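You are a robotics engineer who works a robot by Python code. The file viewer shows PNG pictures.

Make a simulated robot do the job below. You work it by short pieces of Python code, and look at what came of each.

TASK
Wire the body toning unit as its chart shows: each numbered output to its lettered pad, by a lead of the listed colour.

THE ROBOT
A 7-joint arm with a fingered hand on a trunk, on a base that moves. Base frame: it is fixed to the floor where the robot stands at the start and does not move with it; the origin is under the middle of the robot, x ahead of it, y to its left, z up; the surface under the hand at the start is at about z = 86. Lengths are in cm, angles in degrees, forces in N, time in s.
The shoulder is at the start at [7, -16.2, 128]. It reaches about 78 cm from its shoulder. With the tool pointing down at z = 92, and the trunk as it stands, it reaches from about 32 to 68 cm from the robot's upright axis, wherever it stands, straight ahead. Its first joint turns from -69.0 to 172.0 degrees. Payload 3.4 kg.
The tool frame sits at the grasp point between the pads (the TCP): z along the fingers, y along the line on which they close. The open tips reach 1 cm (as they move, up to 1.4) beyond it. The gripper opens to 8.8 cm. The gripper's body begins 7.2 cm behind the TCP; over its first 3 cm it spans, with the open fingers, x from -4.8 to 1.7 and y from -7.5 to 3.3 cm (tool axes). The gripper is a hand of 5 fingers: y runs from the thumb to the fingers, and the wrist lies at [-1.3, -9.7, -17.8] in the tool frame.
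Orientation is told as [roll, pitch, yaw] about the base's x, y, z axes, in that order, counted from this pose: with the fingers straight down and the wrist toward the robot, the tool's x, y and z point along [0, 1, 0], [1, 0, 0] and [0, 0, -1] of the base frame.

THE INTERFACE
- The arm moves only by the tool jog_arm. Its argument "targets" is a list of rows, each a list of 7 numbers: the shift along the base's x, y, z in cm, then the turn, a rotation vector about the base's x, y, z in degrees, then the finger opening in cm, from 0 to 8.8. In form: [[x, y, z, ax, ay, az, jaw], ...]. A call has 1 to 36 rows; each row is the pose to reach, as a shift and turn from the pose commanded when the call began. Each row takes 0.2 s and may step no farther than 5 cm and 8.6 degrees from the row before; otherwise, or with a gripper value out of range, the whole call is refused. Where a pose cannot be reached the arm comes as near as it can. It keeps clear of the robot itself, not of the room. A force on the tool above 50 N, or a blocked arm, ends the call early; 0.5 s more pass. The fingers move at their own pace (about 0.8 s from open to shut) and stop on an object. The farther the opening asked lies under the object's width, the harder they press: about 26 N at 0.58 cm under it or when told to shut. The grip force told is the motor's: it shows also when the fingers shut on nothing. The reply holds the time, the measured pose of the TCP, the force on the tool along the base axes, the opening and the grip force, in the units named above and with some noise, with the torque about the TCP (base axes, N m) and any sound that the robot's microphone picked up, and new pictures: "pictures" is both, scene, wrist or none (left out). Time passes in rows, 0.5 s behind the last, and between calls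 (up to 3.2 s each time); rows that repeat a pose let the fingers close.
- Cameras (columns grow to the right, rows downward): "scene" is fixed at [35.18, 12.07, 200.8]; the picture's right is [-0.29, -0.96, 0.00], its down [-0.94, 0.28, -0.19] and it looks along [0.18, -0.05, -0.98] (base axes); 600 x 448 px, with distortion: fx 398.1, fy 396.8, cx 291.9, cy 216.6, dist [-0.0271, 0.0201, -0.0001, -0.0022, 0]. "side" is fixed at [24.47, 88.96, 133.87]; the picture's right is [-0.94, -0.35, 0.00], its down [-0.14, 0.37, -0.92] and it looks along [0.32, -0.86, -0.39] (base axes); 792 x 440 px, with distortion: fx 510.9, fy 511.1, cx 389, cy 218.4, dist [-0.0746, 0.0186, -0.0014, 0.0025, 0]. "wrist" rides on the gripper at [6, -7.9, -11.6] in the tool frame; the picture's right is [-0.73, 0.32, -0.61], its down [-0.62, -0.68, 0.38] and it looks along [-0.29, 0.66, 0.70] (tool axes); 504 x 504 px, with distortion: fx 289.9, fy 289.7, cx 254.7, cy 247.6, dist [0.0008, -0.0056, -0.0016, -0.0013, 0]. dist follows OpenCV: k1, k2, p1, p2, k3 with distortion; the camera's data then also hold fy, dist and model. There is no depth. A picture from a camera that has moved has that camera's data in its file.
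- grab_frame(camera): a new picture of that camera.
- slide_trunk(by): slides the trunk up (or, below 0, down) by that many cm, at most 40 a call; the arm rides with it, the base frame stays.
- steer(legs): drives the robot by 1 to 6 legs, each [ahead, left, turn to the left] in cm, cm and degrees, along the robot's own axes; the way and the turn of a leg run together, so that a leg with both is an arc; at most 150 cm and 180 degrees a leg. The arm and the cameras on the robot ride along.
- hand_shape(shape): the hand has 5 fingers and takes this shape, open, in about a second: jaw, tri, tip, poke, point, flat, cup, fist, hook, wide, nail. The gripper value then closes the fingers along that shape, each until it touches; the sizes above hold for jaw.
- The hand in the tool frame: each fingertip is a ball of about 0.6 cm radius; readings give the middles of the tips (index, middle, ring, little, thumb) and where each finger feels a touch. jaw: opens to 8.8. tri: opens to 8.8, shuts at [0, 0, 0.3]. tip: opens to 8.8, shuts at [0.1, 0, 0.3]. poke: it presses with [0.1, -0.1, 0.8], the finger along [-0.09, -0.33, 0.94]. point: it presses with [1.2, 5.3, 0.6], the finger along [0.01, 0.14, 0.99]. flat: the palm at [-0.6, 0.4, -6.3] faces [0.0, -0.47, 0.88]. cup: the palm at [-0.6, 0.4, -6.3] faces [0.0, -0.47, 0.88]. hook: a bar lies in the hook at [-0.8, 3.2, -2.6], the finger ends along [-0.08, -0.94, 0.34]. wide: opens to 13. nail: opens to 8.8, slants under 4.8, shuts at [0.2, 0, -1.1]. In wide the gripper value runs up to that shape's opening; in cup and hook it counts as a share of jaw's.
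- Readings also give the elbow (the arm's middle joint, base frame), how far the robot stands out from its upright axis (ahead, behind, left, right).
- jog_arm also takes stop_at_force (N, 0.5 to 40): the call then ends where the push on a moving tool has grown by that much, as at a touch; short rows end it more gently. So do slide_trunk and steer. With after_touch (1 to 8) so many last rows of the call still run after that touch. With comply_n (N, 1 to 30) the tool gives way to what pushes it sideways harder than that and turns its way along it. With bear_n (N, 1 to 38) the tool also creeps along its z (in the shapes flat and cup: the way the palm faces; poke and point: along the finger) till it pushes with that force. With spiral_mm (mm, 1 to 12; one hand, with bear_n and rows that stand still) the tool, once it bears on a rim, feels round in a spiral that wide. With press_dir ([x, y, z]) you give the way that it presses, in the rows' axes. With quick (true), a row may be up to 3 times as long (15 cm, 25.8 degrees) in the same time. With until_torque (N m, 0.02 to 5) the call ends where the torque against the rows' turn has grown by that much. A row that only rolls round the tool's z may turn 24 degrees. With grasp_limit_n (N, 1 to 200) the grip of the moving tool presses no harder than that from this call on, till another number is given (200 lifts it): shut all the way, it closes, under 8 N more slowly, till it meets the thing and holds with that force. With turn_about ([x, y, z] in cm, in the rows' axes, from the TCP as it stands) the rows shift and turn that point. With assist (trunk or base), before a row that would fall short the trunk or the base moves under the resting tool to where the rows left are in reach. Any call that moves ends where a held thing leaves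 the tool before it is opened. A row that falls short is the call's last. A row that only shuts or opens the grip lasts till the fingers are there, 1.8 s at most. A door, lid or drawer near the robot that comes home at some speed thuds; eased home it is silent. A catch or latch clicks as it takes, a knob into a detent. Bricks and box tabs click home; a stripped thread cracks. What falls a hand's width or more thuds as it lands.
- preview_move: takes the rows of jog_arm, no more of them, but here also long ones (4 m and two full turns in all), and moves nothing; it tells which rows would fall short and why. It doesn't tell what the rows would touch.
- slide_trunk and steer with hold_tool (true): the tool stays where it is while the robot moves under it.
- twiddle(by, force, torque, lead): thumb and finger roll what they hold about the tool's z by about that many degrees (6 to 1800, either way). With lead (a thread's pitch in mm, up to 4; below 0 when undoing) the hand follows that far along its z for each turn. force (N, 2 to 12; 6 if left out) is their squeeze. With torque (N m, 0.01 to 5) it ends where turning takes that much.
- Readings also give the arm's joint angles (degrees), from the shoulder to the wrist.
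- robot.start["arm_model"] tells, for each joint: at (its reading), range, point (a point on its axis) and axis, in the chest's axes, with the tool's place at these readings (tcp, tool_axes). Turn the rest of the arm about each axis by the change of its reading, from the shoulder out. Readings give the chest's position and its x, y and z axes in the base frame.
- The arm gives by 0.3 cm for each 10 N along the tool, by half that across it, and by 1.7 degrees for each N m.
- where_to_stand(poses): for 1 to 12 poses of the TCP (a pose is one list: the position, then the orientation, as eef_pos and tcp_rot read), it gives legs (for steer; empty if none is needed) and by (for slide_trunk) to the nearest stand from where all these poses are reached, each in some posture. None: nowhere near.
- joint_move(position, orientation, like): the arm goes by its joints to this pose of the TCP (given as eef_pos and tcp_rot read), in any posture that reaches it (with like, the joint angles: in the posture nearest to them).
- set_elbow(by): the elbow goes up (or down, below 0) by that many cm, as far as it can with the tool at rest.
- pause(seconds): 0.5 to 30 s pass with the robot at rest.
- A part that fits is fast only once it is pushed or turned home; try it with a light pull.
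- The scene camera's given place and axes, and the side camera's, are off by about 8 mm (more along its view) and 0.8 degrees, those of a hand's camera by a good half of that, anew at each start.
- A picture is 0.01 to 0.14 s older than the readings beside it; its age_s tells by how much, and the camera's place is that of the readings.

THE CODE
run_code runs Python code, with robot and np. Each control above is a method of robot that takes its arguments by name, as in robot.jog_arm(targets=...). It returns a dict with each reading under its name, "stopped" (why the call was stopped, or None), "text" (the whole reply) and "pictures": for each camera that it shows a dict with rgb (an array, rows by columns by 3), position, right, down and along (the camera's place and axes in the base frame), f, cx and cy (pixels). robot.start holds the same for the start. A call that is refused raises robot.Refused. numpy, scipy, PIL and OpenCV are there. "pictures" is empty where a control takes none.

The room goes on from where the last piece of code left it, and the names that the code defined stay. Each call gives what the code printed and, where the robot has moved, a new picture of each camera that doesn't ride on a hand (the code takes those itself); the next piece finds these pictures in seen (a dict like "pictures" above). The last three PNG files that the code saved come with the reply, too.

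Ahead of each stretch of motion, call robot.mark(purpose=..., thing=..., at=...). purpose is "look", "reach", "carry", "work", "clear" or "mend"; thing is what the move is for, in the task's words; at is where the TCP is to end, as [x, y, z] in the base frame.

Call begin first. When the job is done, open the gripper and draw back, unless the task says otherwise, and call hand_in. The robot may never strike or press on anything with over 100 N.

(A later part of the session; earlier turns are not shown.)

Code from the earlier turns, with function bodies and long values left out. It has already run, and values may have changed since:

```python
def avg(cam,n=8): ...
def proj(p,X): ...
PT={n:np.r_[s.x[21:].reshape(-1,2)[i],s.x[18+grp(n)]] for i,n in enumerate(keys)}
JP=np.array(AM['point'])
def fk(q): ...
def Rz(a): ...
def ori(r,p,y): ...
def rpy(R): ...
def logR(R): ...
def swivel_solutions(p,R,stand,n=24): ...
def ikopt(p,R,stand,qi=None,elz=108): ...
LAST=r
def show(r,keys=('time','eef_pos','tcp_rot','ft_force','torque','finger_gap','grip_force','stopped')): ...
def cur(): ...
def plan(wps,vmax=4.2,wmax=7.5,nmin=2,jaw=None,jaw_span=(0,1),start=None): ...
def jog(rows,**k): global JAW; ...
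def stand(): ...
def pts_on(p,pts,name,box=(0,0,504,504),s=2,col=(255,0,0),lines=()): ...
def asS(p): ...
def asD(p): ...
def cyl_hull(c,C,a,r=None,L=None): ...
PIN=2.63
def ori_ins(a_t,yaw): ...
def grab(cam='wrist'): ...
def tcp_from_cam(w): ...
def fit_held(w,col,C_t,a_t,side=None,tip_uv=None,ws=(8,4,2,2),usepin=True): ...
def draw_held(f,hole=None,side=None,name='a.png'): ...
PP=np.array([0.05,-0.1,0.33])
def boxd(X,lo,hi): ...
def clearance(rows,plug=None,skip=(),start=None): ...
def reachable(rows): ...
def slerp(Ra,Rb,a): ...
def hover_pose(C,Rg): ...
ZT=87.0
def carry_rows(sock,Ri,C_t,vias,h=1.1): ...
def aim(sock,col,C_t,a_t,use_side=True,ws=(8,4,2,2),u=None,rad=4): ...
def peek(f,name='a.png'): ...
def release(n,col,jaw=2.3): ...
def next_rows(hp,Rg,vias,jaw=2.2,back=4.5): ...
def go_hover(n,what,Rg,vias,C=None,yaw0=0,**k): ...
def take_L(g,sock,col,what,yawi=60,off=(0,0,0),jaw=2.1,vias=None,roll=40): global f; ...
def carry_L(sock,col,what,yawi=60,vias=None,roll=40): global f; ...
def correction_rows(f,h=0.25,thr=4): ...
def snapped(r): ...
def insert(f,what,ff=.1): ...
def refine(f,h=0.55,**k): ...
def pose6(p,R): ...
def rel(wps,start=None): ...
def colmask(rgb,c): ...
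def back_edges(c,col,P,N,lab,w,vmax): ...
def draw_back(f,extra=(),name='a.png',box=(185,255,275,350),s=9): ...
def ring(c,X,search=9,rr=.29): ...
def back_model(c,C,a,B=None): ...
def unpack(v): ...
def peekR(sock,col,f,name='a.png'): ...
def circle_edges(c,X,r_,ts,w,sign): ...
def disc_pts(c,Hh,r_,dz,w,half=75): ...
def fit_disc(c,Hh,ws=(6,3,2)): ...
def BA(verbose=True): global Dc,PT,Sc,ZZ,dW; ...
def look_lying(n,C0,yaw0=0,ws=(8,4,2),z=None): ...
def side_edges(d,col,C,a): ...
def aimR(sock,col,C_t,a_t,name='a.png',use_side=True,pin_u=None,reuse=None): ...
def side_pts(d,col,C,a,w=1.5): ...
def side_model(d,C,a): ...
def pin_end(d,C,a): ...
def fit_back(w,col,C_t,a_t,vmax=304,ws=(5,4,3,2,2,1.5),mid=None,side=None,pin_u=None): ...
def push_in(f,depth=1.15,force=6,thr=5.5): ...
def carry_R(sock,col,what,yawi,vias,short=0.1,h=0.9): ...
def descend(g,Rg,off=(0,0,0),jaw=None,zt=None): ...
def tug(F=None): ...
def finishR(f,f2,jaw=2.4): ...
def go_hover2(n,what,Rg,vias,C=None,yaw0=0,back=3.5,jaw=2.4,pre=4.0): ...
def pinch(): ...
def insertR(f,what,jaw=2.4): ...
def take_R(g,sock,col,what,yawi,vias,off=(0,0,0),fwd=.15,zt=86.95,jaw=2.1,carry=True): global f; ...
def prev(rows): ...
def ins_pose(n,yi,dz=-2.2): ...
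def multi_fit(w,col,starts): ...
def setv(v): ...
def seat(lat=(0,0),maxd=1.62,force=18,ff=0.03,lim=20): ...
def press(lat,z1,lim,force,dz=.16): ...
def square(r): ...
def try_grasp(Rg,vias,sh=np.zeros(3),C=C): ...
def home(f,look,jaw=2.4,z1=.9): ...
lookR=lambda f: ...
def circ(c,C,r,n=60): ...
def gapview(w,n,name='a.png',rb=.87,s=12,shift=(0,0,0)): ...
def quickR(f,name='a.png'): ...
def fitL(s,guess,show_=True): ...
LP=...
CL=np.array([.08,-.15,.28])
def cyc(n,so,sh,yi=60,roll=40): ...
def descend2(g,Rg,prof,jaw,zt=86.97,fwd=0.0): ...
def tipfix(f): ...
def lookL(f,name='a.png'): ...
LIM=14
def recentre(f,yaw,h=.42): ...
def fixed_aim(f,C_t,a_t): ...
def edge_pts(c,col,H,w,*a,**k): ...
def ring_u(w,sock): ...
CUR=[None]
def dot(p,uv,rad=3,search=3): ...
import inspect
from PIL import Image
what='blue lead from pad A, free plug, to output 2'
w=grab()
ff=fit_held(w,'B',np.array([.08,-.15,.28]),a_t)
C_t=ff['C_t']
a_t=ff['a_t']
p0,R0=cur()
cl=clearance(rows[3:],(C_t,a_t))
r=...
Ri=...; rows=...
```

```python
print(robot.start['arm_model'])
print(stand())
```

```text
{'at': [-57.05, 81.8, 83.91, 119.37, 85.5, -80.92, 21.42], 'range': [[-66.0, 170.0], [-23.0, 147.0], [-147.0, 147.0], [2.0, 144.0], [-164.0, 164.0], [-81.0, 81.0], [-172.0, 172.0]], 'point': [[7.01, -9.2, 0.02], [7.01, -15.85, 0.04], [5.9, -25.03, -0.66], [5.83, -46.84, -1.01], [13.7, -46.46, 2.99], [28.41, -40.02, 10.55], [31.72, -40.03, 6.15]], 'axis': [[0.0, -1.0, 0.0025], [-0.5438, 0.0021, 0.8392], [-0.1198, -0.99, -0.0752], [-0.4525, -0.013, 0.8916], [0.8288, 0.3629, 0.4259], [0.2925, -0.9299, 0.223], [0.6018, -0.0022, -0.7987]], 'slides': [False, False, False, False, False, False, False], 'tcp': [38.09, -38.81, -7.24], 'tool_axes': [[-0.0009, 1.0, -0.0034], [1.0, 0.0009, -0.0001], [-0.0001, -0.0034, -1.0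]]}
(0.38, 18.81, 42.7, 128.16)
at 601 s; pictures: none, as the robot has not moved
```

```python
qn=np.array(LAST['joint angles']); print(qn, swivel_solutions(*cur(),stand()))
def insP(n,yi,h=-1.4,at=None):
    Ri=ori_ins(a_t if at is None else at,yi); return PT[n]+[0,0,h+PIN]-Ri@CL,Ri
def grP(n,roll=39,dy=0):
    C,yw=LP[n]; Rg=ori(roll,0,yw+dy); return np.r_[C[:2],86.63]-Rg@PP,Rg
st=stand()
for n,yi in (('7',55),('8',55),('2',36),('2',42),('2',54),('1',45),('1',55),('1',65),('6',55)):
    p,R=insP(n,yi); print(n,yi,[round(swivel_solutions(p,R,(st[0],st[1],st[2],st[3]+dz)),1) for dz in (0,-4,-8,-12)])
for n in ('R2L','G2L'):
    p,R=grP(n); print(n,[round(swivel_solutions(p,R,(st[0],st[1],st[2],st[3]+dz)),1) for dz in (0,4,8,12,16)])
for j4 in (2,20,40,60,100,119,126,135,144):
    q=qn.copy(); q[3]=j4; t,Rr,ps,ax=fk(q); print(j4,np.linalg.norm(ps[5]-JP[1]).round(1))
```

```text
[-21.5  49.5 -18.5 120.9  -3.1 -38.  103.7] 44.684166945298735
7 55 [np.float64(47.0), np.float64(45.3), np.float64(43.8), np.float64(42.7)]
8 55 [np.float64(45.2), np.float64(43.4), np.float64(41.9), np.float64(40.7)]
2 36 [np.float64(55.6), np.float64(54.1), np.float64(52.9), np.float64(51.9)]
2 42 [np.float64(54.6), np.float64(53.1), np.float64(51.9), np.float64(50.9)]
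2 54 [np.float64(53.3), np.float64(51.8), np.float64(50.5), np.float64(49.5)]
1 45 [np.float64(56.7), np.float64(55.2), np.float64(54.0), np.float64(53.1)]
1 55 [np.float64(55.4), np.float64(53.9), np.float64(52.7), np.float64(51.8)]
1 65 [np.float64(54.7), np.float64(53.2), np.float64(52.0), np.float64(51.0)]
6 55 [np.float64(49.5), np.float64(47.8), np.float64(46.4), np.float64(45.3)]
R2L [np.float64(44.2), np.float64(47.8), np.float64(51.5), np.float64(55.3), np.float64(59.1)]
G2L [np.float64(40.6), np.float64(44.6), np.float64(48.5), np.float64(52.5), np.float64(56.4)]
2 57.1
20 57.1
40 55.5
60 52.3
100 41.2
119 34.1
126 31.3
135 27.4
144 23.5
at 601 s; pictures: none, as the robot has not moved
```

```python
R0=np.array([[0,1.,0],[1,0,0],[0,0,-1]])
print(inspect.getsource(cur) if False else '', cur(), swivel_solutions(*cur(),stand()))
print(tcp_from_cam(grab()))
for n,yi in (('7',55),('8',55),('2',36),('2',42),('2',54),('1',45),('1',55),('1',65),('6',55)):
    p_,R_=insP(n,yi); print(n,yi,[float(round(swivel_solutions(p_,R_,(st[0],st[1],st[2],st[3]+dz)),1)) for dz in (0,-4,-8,-12)])
for n in ('R2L','G2L'):
    p_,R_=grP(n); print(n,[float(round(swivel_solutions(p_,R_,(st[0],st[1],st[2],st[3]+dz)),1)) for dz in (0,4,8,12,16)])
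pA,RA=cur()
for yi in (36,42,48):
    Ri=ori_ins(a_t,yi)
    rows=carry_rows('2',Ri,C_t,[(pA+[.5,-.3,1.8],0),(pA+[5,-2,7],.15),([63,31,101.5],.6)])
    rr_=np.vstack([rows,rows[-1]-np.r_[0,0,2.9,0,0,0,0]])
    print(yi,len(rows),clearance(rr_[3:],(C_t,a_t)),reachable(rr_))
```

```text
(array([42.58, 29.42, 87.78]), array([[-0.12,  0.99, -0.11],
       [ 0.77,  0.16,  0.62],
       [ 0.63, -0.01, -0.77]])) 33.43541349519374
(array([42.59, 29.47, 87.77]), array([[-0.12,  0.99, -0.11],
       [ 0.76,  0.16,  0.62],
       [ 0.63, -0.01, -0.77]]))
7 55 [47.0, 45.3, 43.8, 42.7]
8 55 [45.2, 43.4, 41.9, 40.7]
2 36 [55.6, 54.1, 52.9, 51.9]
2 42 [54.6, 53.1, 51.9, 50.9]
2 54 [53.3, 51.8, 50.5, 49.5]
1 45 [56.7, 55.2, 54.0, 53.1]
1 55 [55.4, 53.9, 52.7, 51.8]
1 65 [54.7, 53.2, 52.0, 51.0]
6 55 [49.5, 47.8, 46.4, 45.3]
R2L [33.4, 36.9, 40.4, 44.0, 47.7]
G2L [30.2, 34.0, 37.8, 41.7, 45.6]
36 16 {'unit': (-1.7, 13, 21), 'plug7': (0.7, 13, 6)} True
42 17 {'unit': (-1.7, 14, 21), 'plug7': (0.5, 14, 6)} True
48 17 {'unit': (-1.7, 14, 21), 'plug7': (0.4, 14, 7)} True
at 601 s; pictures: scene, side
```

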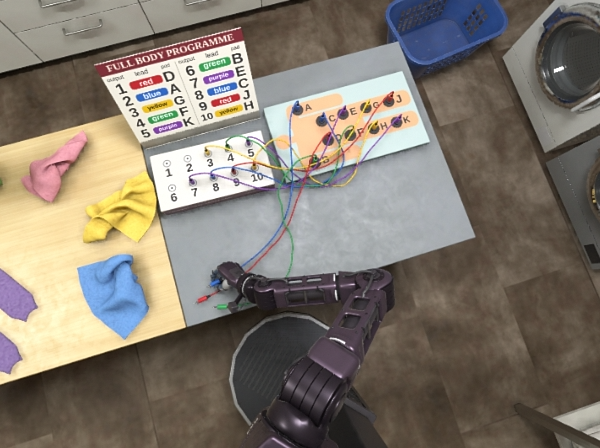

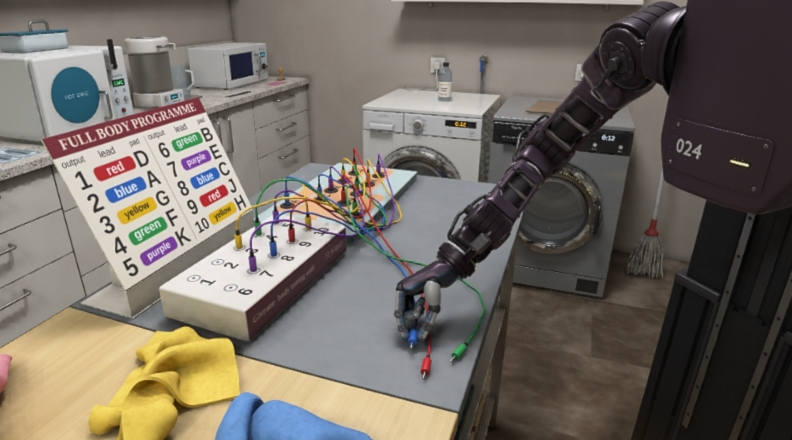

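```python
Ri=ori_ins(a_t,43)
rows=carry_rows('2',Ri,C_t,[(pA+[.5,-.3,1.8],0),(pA+[5,-2,7],.15),([63,31,101.5],.6)])
cl=clearance(rows[3:],(C_t,a_t)); print(len(rows),cl); print(rows[:,:3].round(1)+pA)
if reachable(rows) and all(v[0]>.3 for v in cl.values()):
    r=jog(rows,grasp_limit_n=14); show(r); print(r['joint angles'],r.get('heard'),r['fingertips'][0],r['fingertips'][4]); f=tipfix(aim('2','B',C_t,a_t))
else: print('NOT MOVED')
```

```text
17 {'unit': (1.2, 13, 21), 'plug7': (2.2, 13, 6)}
[[ 42.98  29.22  89.18]
 [ 44.28  28.52  91.58]
 [ 46.08  27.72  93.58]
 [ 48.08  27.42  95.18]
 [ 50.38  27.72  96.68]
 [ 52.68  28.42  98.18]
 [ 54.98  29.22  99.38]
 [ 57.48  30.02 100.48]
 [ 59.98  30.72 101.18]
 [ 62.48  31.02 101.48]
 [ 65.28  30.92 101.38]
 [ 68.48  30.52 101.08]
 [ 71.68  30.02 100.58]
 [ 74.68  29.32  99.78]
 [ 77.08  28.62  98.78]
 [ 78.08  27.92  97.18]
 [ 78.28  27.62  96.08]]
time=605.5 | eef_pos=[78.13, 27.5, 95.86] | tcp_rot=[-50.1, -0.9, 43.3] | ft_force=[0.0, -0.1, -0.4] | torque=[0.04, -0.03, 0.03] | finger_gap=0.94 | grip_force=6.6 | stopped=None
[51.8, 41.8, -56.5, 56.3, 3.7, -53.2, 17.5] None [0.14, 0.92, 0.3] [0.05, -1.11, 0.14]
{'a': array([-0.03,  0.08, -1.  ]), 'C_t': array([-0.03, -0.16,  0.26]), 'a_t': array([0.82, 0.02, 0.58]), 'n': 82} ridge 111 camshift [-0.01  0.01 -0.02] 
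  err wrist-only [ 0.66 -0.27 -0.95] err [ 0.55 -0.24 -0.93]
  tipfix 0.2 ERR [ 0.37 -0.19 -0.85]
at 606 s; pictures: scene, side, a.png
```

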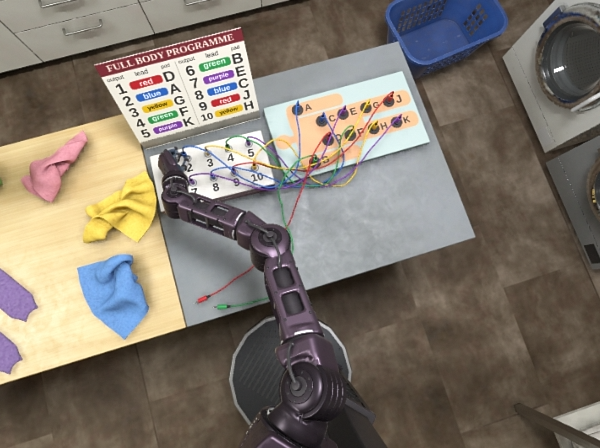

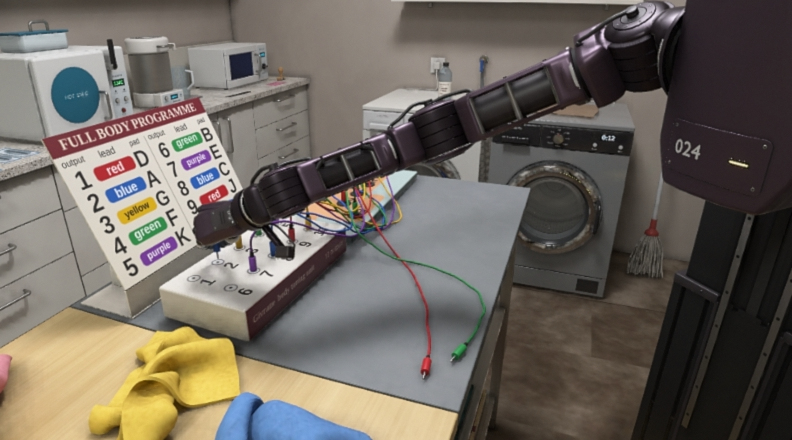

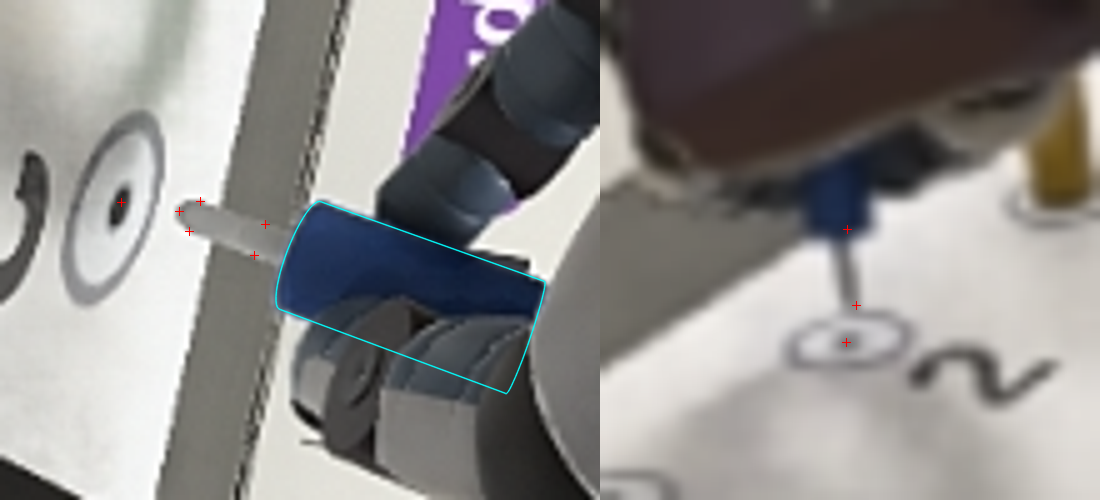

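```python
robot.mark(purpose='work',thing='blue plug into output 2',at=(PT['2']+[0,0,1.3]).round(1).tolist())
f=recentre(f,44)
```

```text
move [ 0.28  0.05 -0.46] [-4.7 -1.8  0.6]
{'unit': (0.6, 3, 0), 'plug7': (0.5, 3, 6)}
time=606.4 | eef_pos=[78.49, 27.58, 95.6] | tcp_rot=[-54.9, 1.1, 43.8] | ft_force=[-0.2, 0.0, -0.6] | torque=[-0.01, 0.01, 0.03] | finger_gap=0.94 | grip_force=6.8 | stopped=None
[0.14, 0.92, 0.3] [0.05, -1.11, 0.14]
{'a': array([-0.02,  0.01, -1.  ]), 'C_t': array([-0.  , -0.21,  0.19]), 'a_t': array([0.83, 0.02, 0.56]), 'n': 78} ridge 111 camshift [ 0.02 -0.02  0.07] 
  err wrist-only [ 0.01 -0.06 -0.57] err [ 0.02 -0.07 -0.58]
  tipfix -0.0 ERR [ 0.02 -0.07 -0.58]
at 606 s; pictures: scene, side, a.png
```

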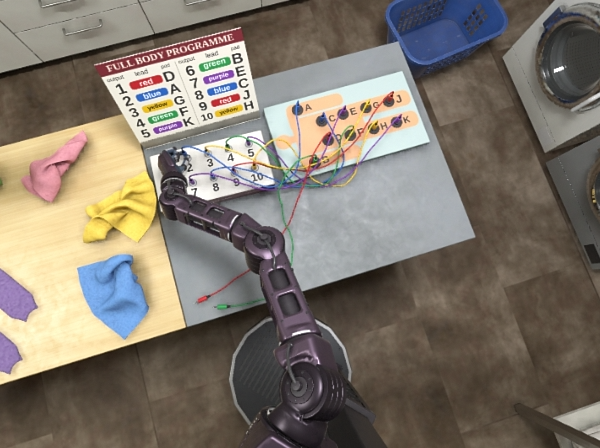

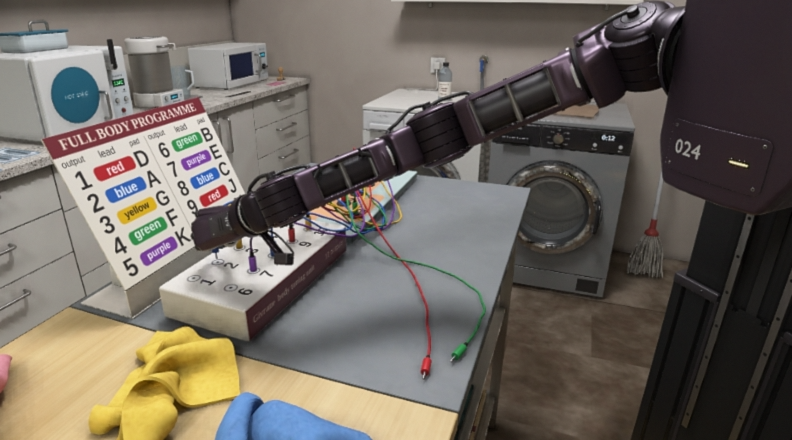

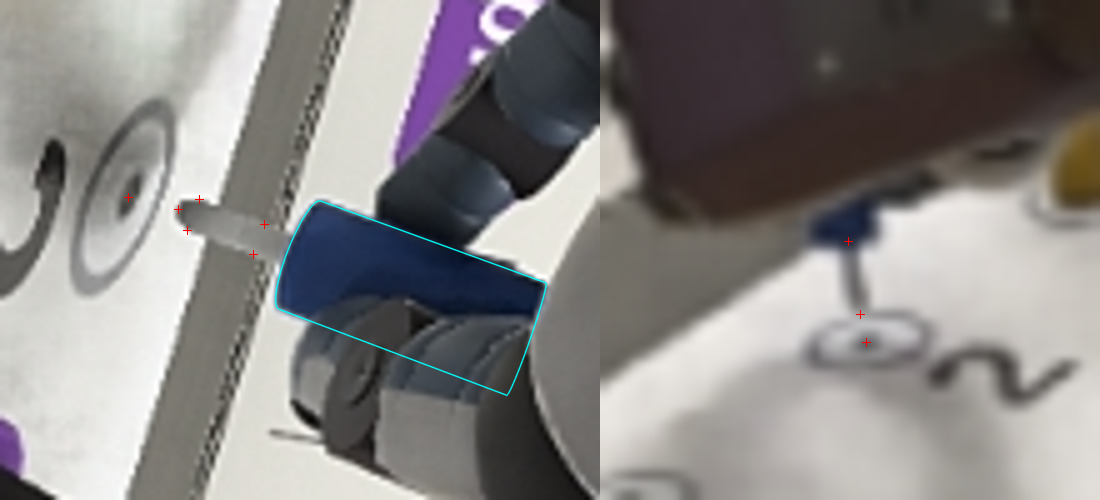

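```python
r,dep=push_in(f,depth=1.1,force=4,thr=30); print(r['fingertips'][0],r['fingertips'][4]); f=lookL(f)
```

```text
time=609.8 | eef_pos=[78.44, 27.55, 94.4] | tcp_rot=[-54.9, 1.2, 43.8] | ft_force=[-1.0, 0.2, -0.9] | torque=[0.0, -0.02, 0.02] | finger_gap=0.78 | grip_force=14.3 | stopped=stopped in row 13: the force on the tool changed by as much as was asked; the commanded pose now lies on the row's line, as far along as the tool got
depth by arm 0.62 None
[0.17, 0.74, 0.31] [0.05, -1.11, 0.14]
lean [-0.03  0.01 -1.  ] depth 0.58 shift [-0.01  0.01] C_t [-0.07 -0.13  0.32] pts 57 6
at 610 s; pictures: scene, side, a.png
```

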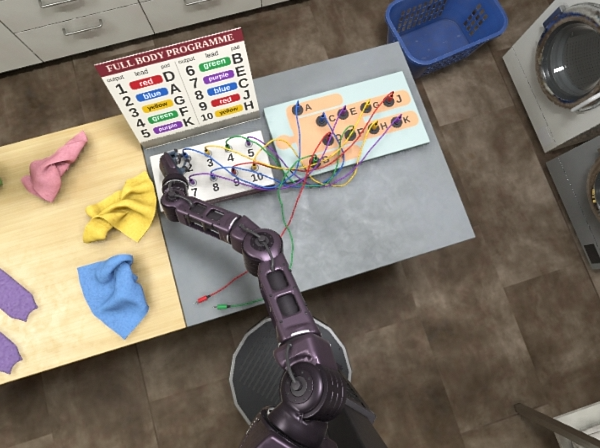

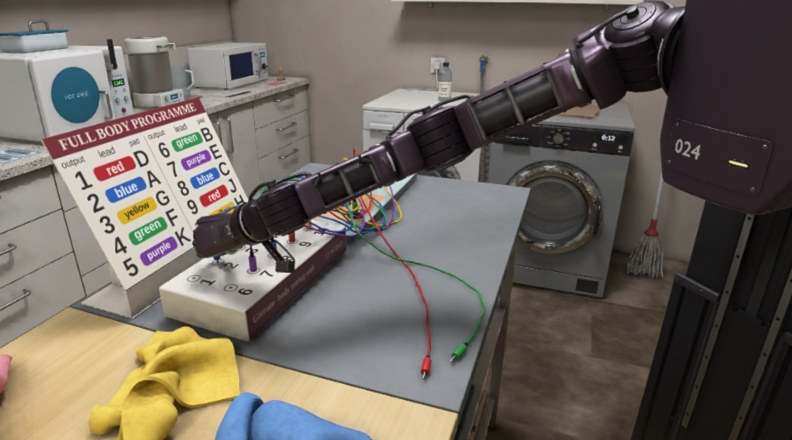

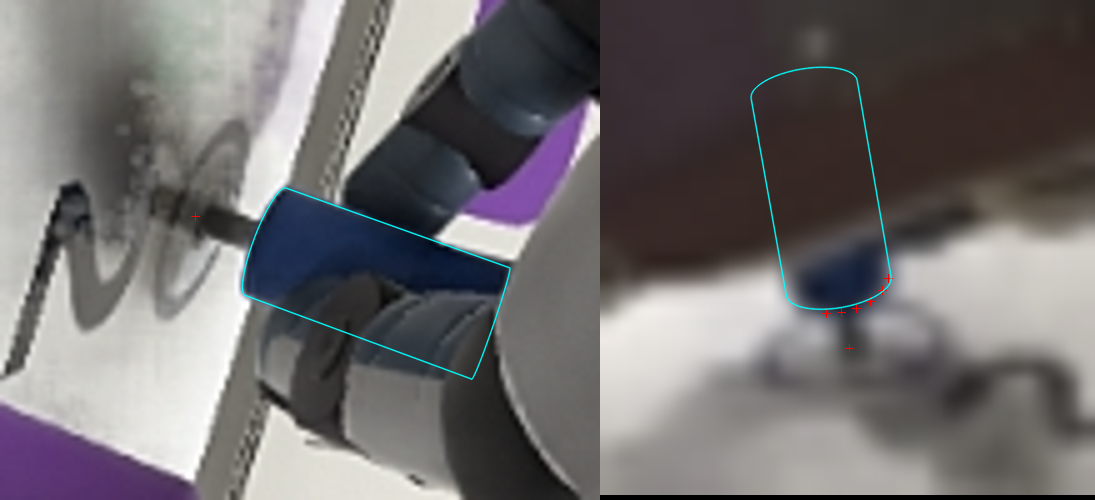

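```python
r=press([-.03,0.0],1.45,21,15,.16)
if not snapped(r): f=lookL(f)
```

```text
time=611.9 | eef_pos=[78.41, 27.69, 93.71] | tcp_rot=[-54.9, 0.7, 44.0] | ft_force=[-2.3, 0.4, 14.2] | torque=[0.02, -0.07, 0.0] | finger_gap=0.68 | grip_force=21.3 | stopped=None
heard None [0.12, 0.91, 0.34] [-0.1, -1.04, 0.18]
lean [ 0.06 -0.07 -1.  ] depth 1.2 shift [-0.03 -0.05] C_t [-0.15 -0.11  0.25] pts 37 0
at 612 s; pictures: scene, side, a.png
```

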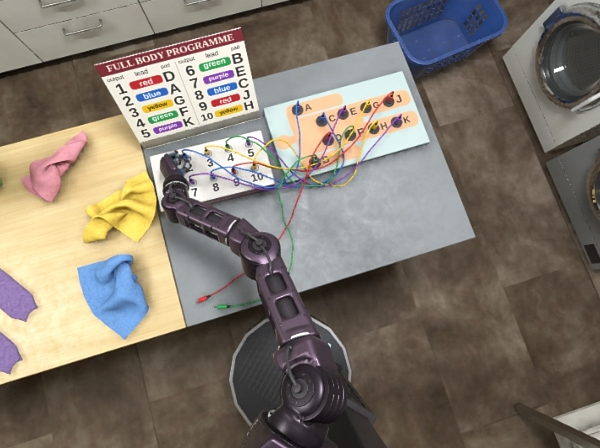

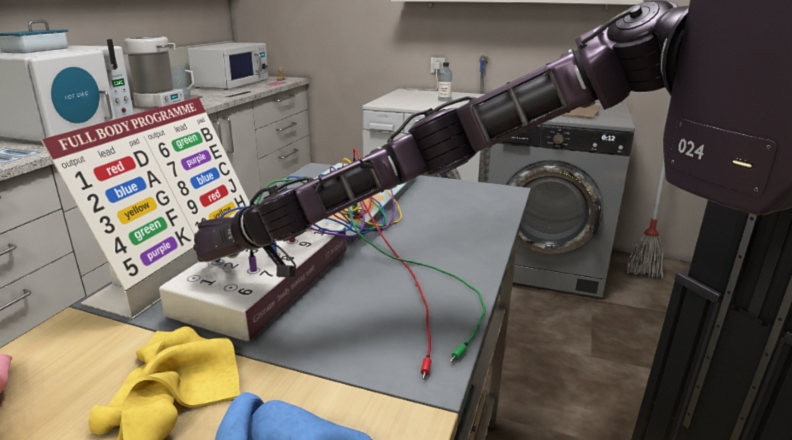

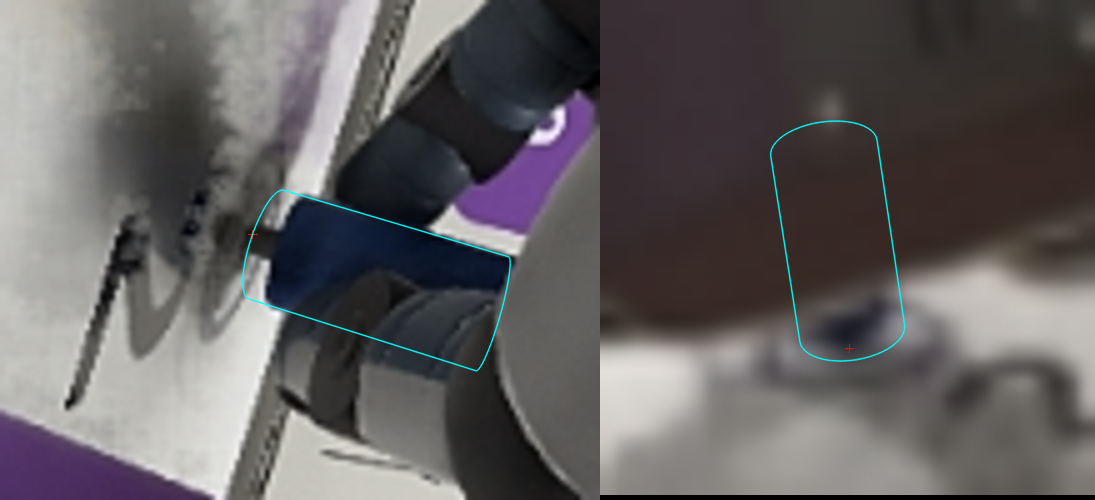

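```python
r=press([-.02,0.0],.75,23,7,.13)
if not snapped(r): f=lookL(f)
```

```text
time=613.9 | eef_pos=[78.35, 27.65, 93.3] | tcp_rot=[-54.8, 0.6, 43.8] | ft_force=[-3.4, -2.1, 6.3] | torque=[0.04, -0.01, -0.03] | finger_gap=0.71 | grip_force=23.0 | stopped=stopped in row 6: the force on the tool changed by as much as was asked; the commanded pose now lies on the row's line, as far along as the tool got
heard snap [0.06, 0.84, 0.32] [-0.05, -1.17, 0.2]
at 614 s; pictures: scene, side
```

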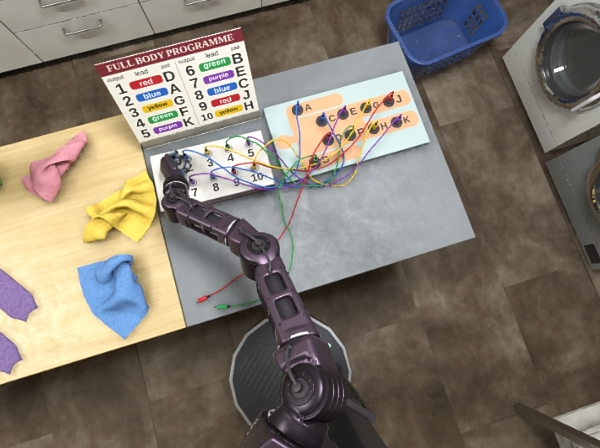

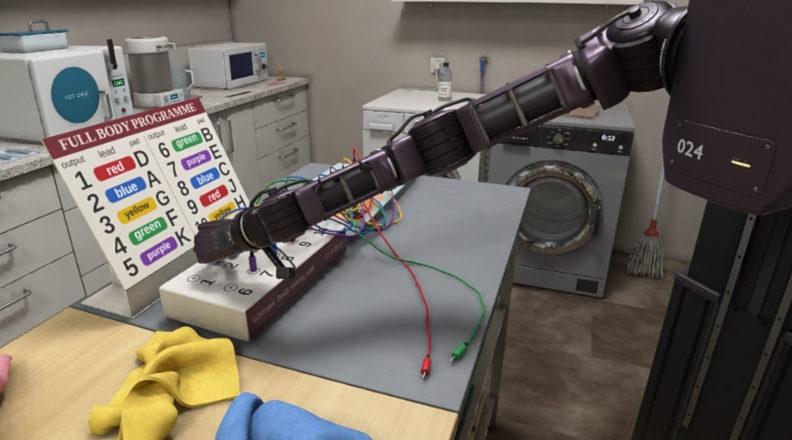

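```python
ok=tug(); print(ok)
if ok: release('2','B',2.2)
s=asS(avg('scene',6)); LP.update(fitL(s,{n:(LP[n][0],LP[n][1]) for n in ('R2L','G2L')}))
w=grab(); Image.fromarray(w['rgb']).resize((1008,1008),Image.LANCZOS).save('w.png')
```

```text
pull [-0.76, 0.57, -3.41] rise 0.13 None
True
time=616.6 | eef_pos=[78.46, 27.41, 93.53] | tcp_rot=[-54.6, 1.5, 43.8] | ft_force=[-0.1, -0.7, 0.4] | torque=[-0.02, -0.02, -0.01] | finger_gap=2.24 | grip_force=0.1 | stopped=None
R2L [39.17 34.28 86.63] 8.4 27
G2L [35.56 29.54 86.63] -15.6 27
Traceback (most recent call last):
  File "code224", line 4, in <module>
    w=grab(); Image.fromarray(w['rgb']).resize((1008,1008),Image.LANCZOS).save('w.png')
              ~~~~~~~~~~~~~~~^^^^^^^^^^
TypeError: Cannot handle this data type: (1, 1, 3), <f4
at 617 s; pictures: scene, side, b.png
```

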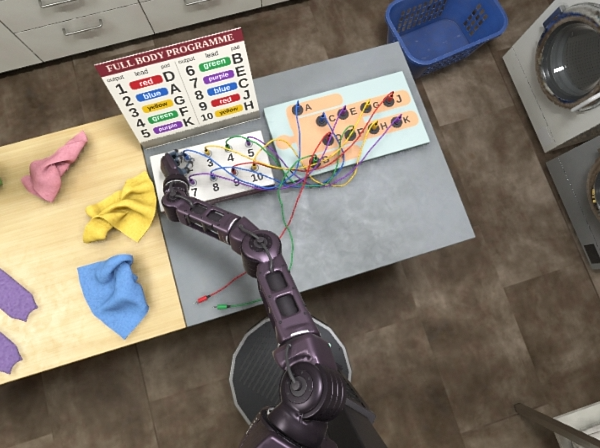

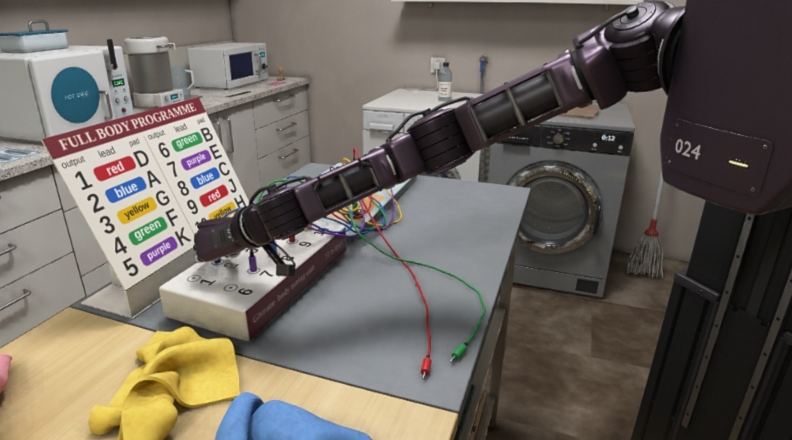

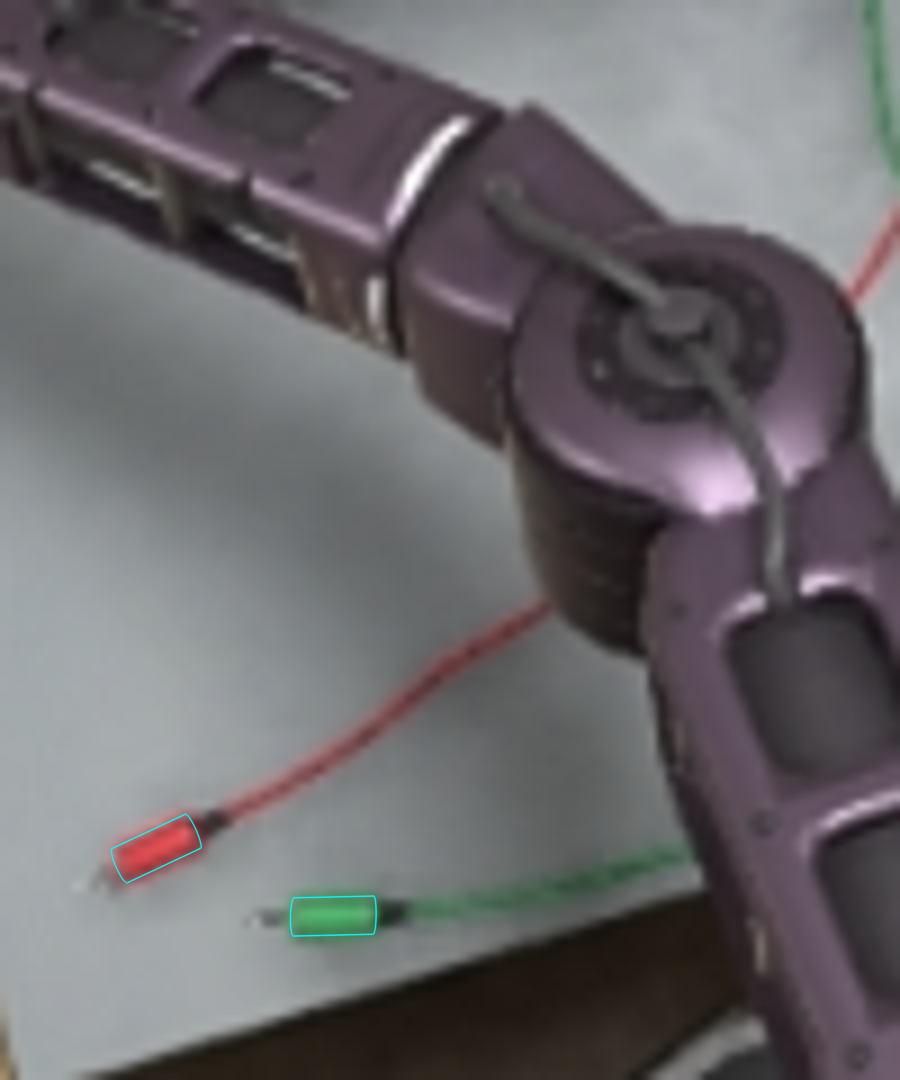

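```python
C,yw=LP['R2L']; Rg=ori(39,0,yw); hp=hover_pose(C,Rg); pA,RA=cur()
vias=[((69,33,100),.08),((59,33.5,100),.3),((47,33,96),.7)]
wps=[(pA-RA[:,2]*3.5+[0,0,.5],RA)]+[(np.array(v[0],float),slerp(RA,Rg,v[1])) for v in vias]+[(hp+[0,0,2]-np.r_[Rg[:2,2],0]*1.0,slerp(RA,Rg,.94)),(hp,Rg)]
rows=plan(wps,jaw=2.1,jaw_span=(.4,.8)); print(len(rows),clearance(rows[2:]))
pg=np.r_[C[:2],86.6]-Rg@PP
rr_=np.vstack([rows,np.r_[pg-pA,rows[-1][3:]]]); print(reachable(rr_))
for yi in (48,55):
    pi,Ri=insP('1',yi,-1.9)
    print(yi,prev(plan([(pA-RA[:,2]*3.5+[0,0,2],RA),(pi+[0,0,4],Ri),(pi,Ri)])))
```

```text
17 {}
True
48 ok
55 ok
at 617 s; pictures: scene, side
```

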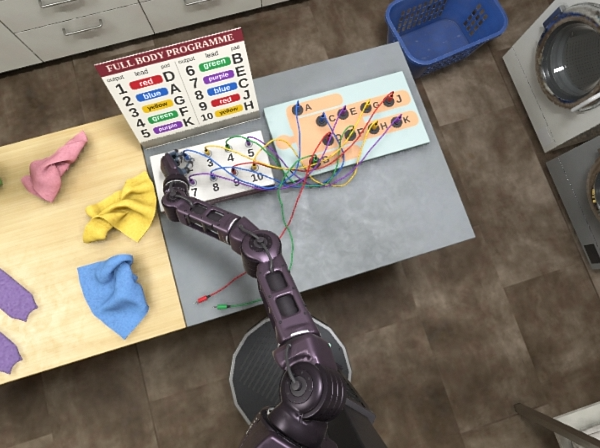

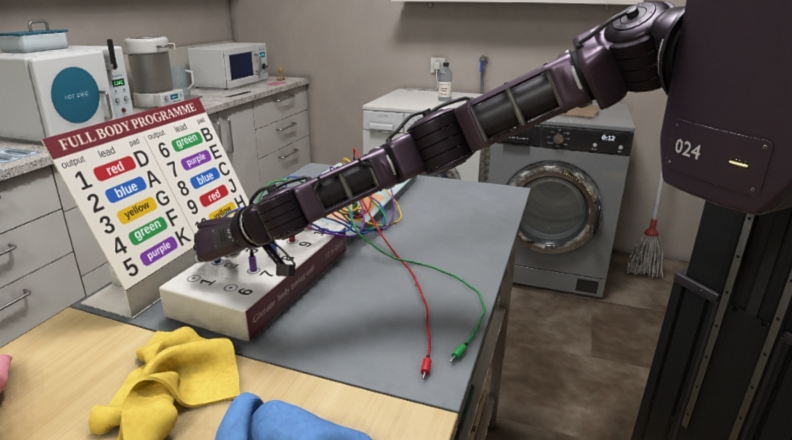

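```python
what='red lead from pad D, free plug, to output 1'
g=go_hover2('R2L',what,Rg,vias,C=C,yaw0=yw,jaw=2.1,pre=2)
```

```text
17 {}
time=620.8 | eef_pos=[38.71, 32.53, 89.62] | tcp_rot=[38.8, 0.1, 7.9] | ft_force=[-0.4, 0.6, -0.8] | torque=[-0.02, -0.02, 0.0] | finger_gap=2.18 | grip_force=0.0 | stopped=None
[48.7, 62.7, -110.7, 128.5, -23.6, -65.8, 158.8] [42.82, 0.47, 116.53] None
R2L at [39.21 34.33 86.63] yaw 8.9 inliers 90 expected [39.17 34.28 86.63]
at 621 s; pictures: scene, side, a.png
```

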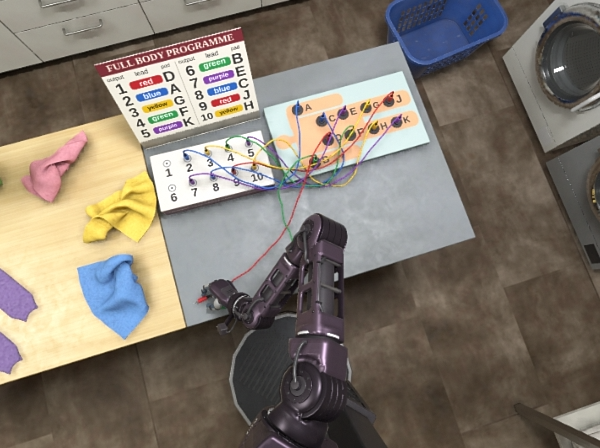

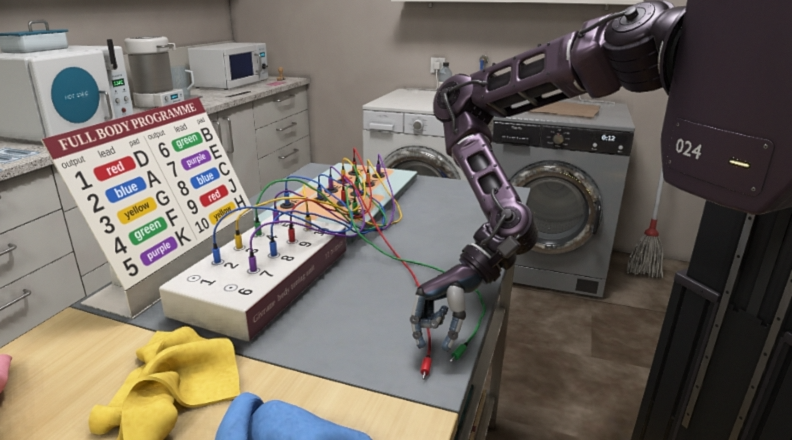

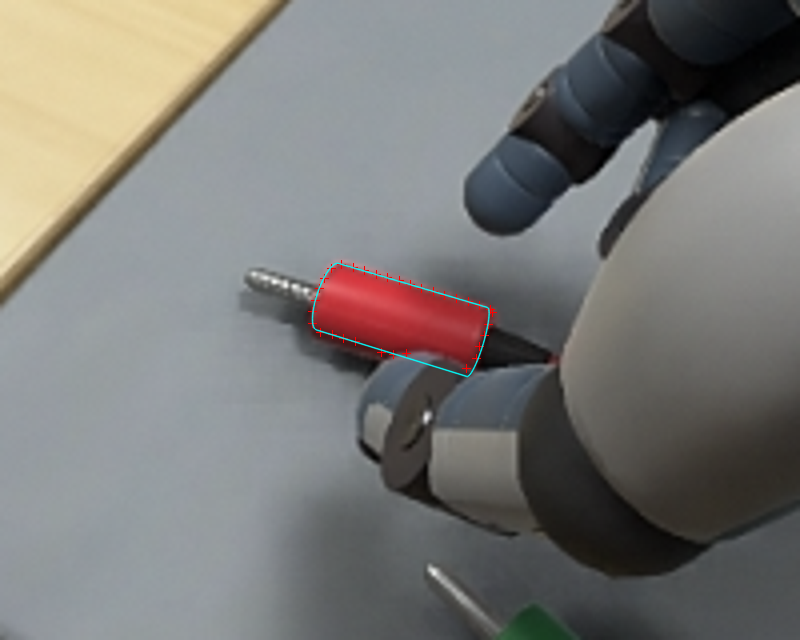

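```python
print(ZT,LIM)
Rg=ori(39,0,g['yaw'])
pA,RA=cur(); pg=np.r_[g['C'][:2],86.6]-Rg@PP
if reachable([np.r_[pg-pA,np.degrees(logR(Rg@RA.T)),2.1]]):
    r=descend(g,Rg,jaw=2.1,zt=86.95); print(r['joint angles'])
    if r['eef_pos'][2]<87.05:
        ok=pinch(); print(ok)
w=grab(); a_t=np.array([np.cos(np.radians(38)),0,np.sin(np.radians(38))])
ff=fit_held(w,'R',np.array([.08,-.15,.28]),a_t); print(ff['C_t'],ff['a_t'],ff['n'])
pts_on(ff['c'],ff['E'][::3],'a.png',(170,250,300,350),7,lines=[cyl_hull(ff['c'],ff['C'],ff['a'])])
```

```text
87.0 14
time=623.5 | eef_pos=[39.35, 34.18, 87.19] | tcp_rot=[39.3, -0.1, 9.0] | ft_force=[-0.2, -0.5, 3.3] | torque=[0.02, 0.08, 0.02] | finger_gap=1.94 | grip_force=0.1 | stopped=stopped in row 10: the force on the tool changed by as much as was asked; the commanded pose now lies on the row's line, as far along as the tool got
touch [[-0.51, 1.76, 0.89], None, None, None, [-0.48, -1.86, 0.91]] None
[43.2, 59.2, -104.7, 121.1, -24.8, -61.2, 158.3]
[-0.31 -0.    0.66] [ 0.78 -0.02  0.63] 92
at 624 s; pictures: scene, side, a.png
```

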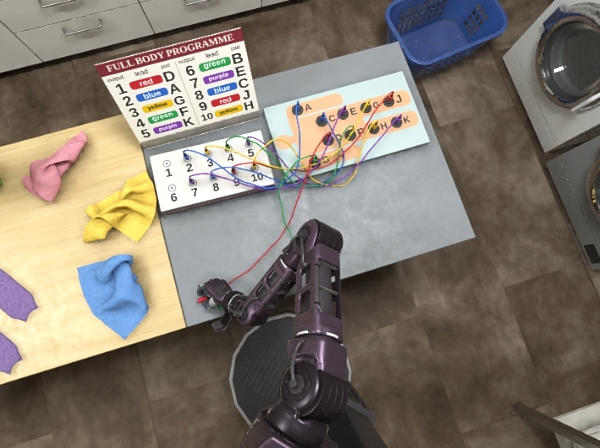

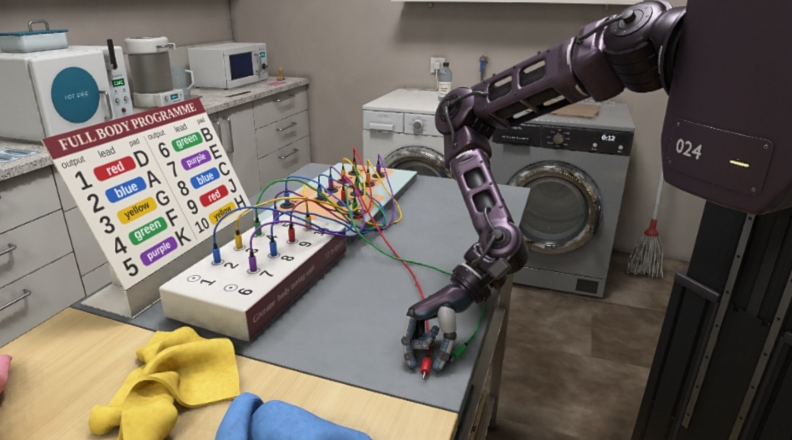

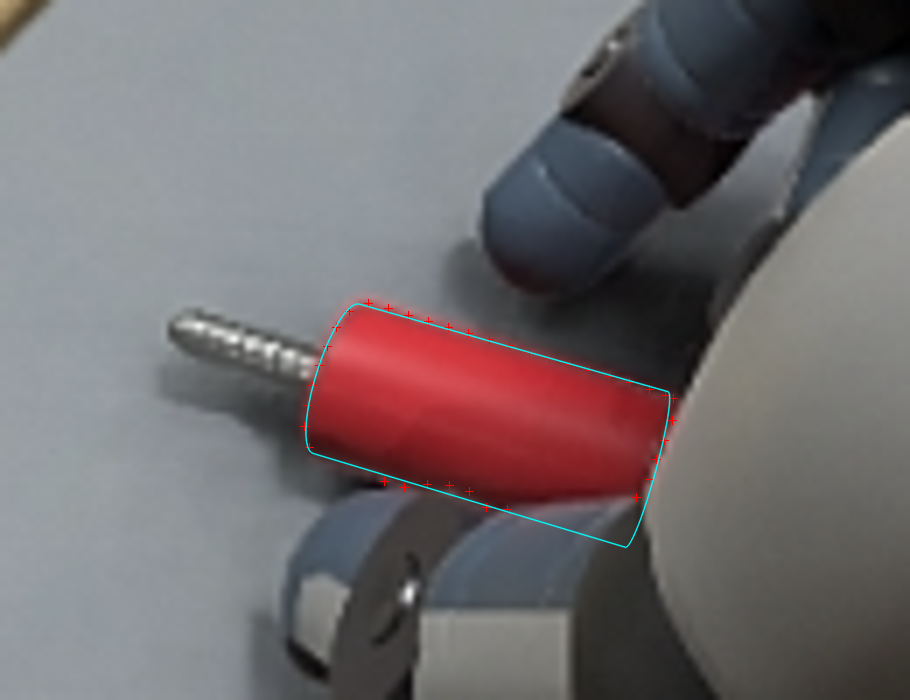

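```python
pA,RA=cur(); ft=np.array(LAST['fingertips']); print(ft, (pA+ft@RA.T).round(2), LAST['touch'])
print([ (pA+RA@np.array(t)).round(2) for t in LAST['touch'] if t is not None])
print(tcp_from_cam(w)[0], ff['C'])
g2=look_lying('R2L',g['C'],g['yaw'])
print(RA.T@(g2['C']-tcp_from_cam(g2['w'])[0]))
d=asD(avg('side',5)); u=proj(d,g['C'])[0]; x0,y0=int(u[0])-40,int(u[1])-50
pts_on(d,list(proj(d,pA+ft[[0,4]]@RA.T)),'b.png',(x0,y0,x0+80,y0+80),11,lines=[cyl_hull(d,g['C'],Rz(g['yaw'])@[0,1,0])])
```

```text
[[-0.03  1.67  0.39]
 [-0.71 -0.3  -4.01]
 [-2.06 -0.55 -4.56]
 [-3.03 -0.73 -5.14]
 [ 0.12 -1.72  0.32]] [[40.96 34.66 86.87]
 [39.53 31.08 89.84]
 [39.5  29.67 89.41]
 [39.5  28.53 89.25]
 [37.61 34.2  87.02]] [[-0.51, 1.76, 0.89], None, None, None, [-0.48, -1.86, 0.91]]
[array([41.06, 34.62, 86.18]), array([37.48, 34.09, 86.18])]
[39.25 34.34 87.  ] [39.22 34.52 86.3 ]
R2L at [39.03 34.41 86.63] yaw 8.7 inliers 91 expected [39.21 34.33 86.63]
[-0.16 -0.21  0.35]
at 624 s; pictures: a.png, b.png
```

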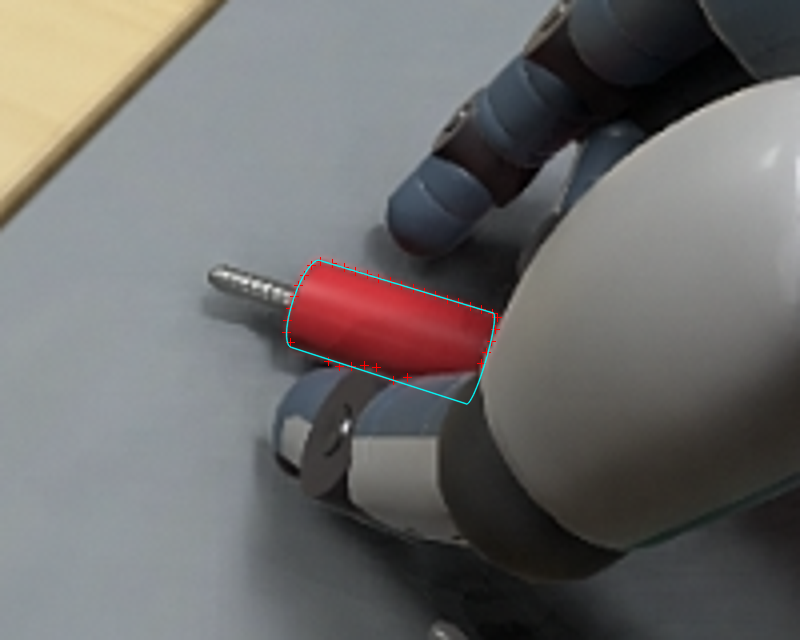

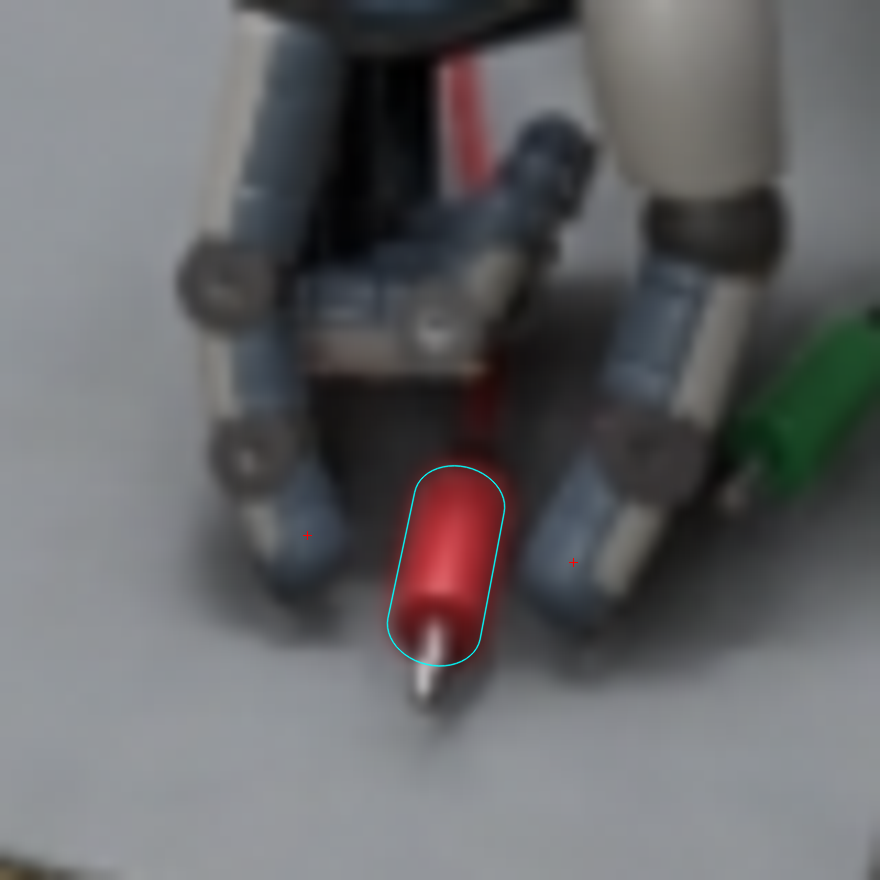

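```python
r=jog([[0,0,0,0,0,0,0.0]]*2,grasp_limit_n=8); show(r); print(r['fingertips'][0],r['fingertips'][4],r['touch'],square(r))
w=grab(); ff=fit_held(w,'R',np.array([-.1,-.15,.33]),a_t); print(ff['C_t'],ff['a_t'],ff['n'])
pts_on(ff['c'],ff['E'][::3],'a.png',(170,250,300,350),7,lines=[cyl_hull(ff['c'],ff['C'],ff['a'])])
```

```text
time=625.2 | eef_pos=[39.38, 34.2, 86.95] | tcp_rot=[39.3, 0.0, 9.0] | ft_force=[-0.5, 0.2, 2.4] | torque=[-0.01, 0.05, 0.01] | finger_gap=0.95 | grip_force=5.2 | stopped=None
[0.14, 0.91, 0.34] [0.02, -1.12, 0.32] [[0.1, 0.64, 0.27], None, None, None, [-0.1, -0.88, 0.5]] True
[-0.21  0.07  0.39] [ 0.84 -0.07  0.55] 69
at 625 s; pictures: scene, side, a.png
```

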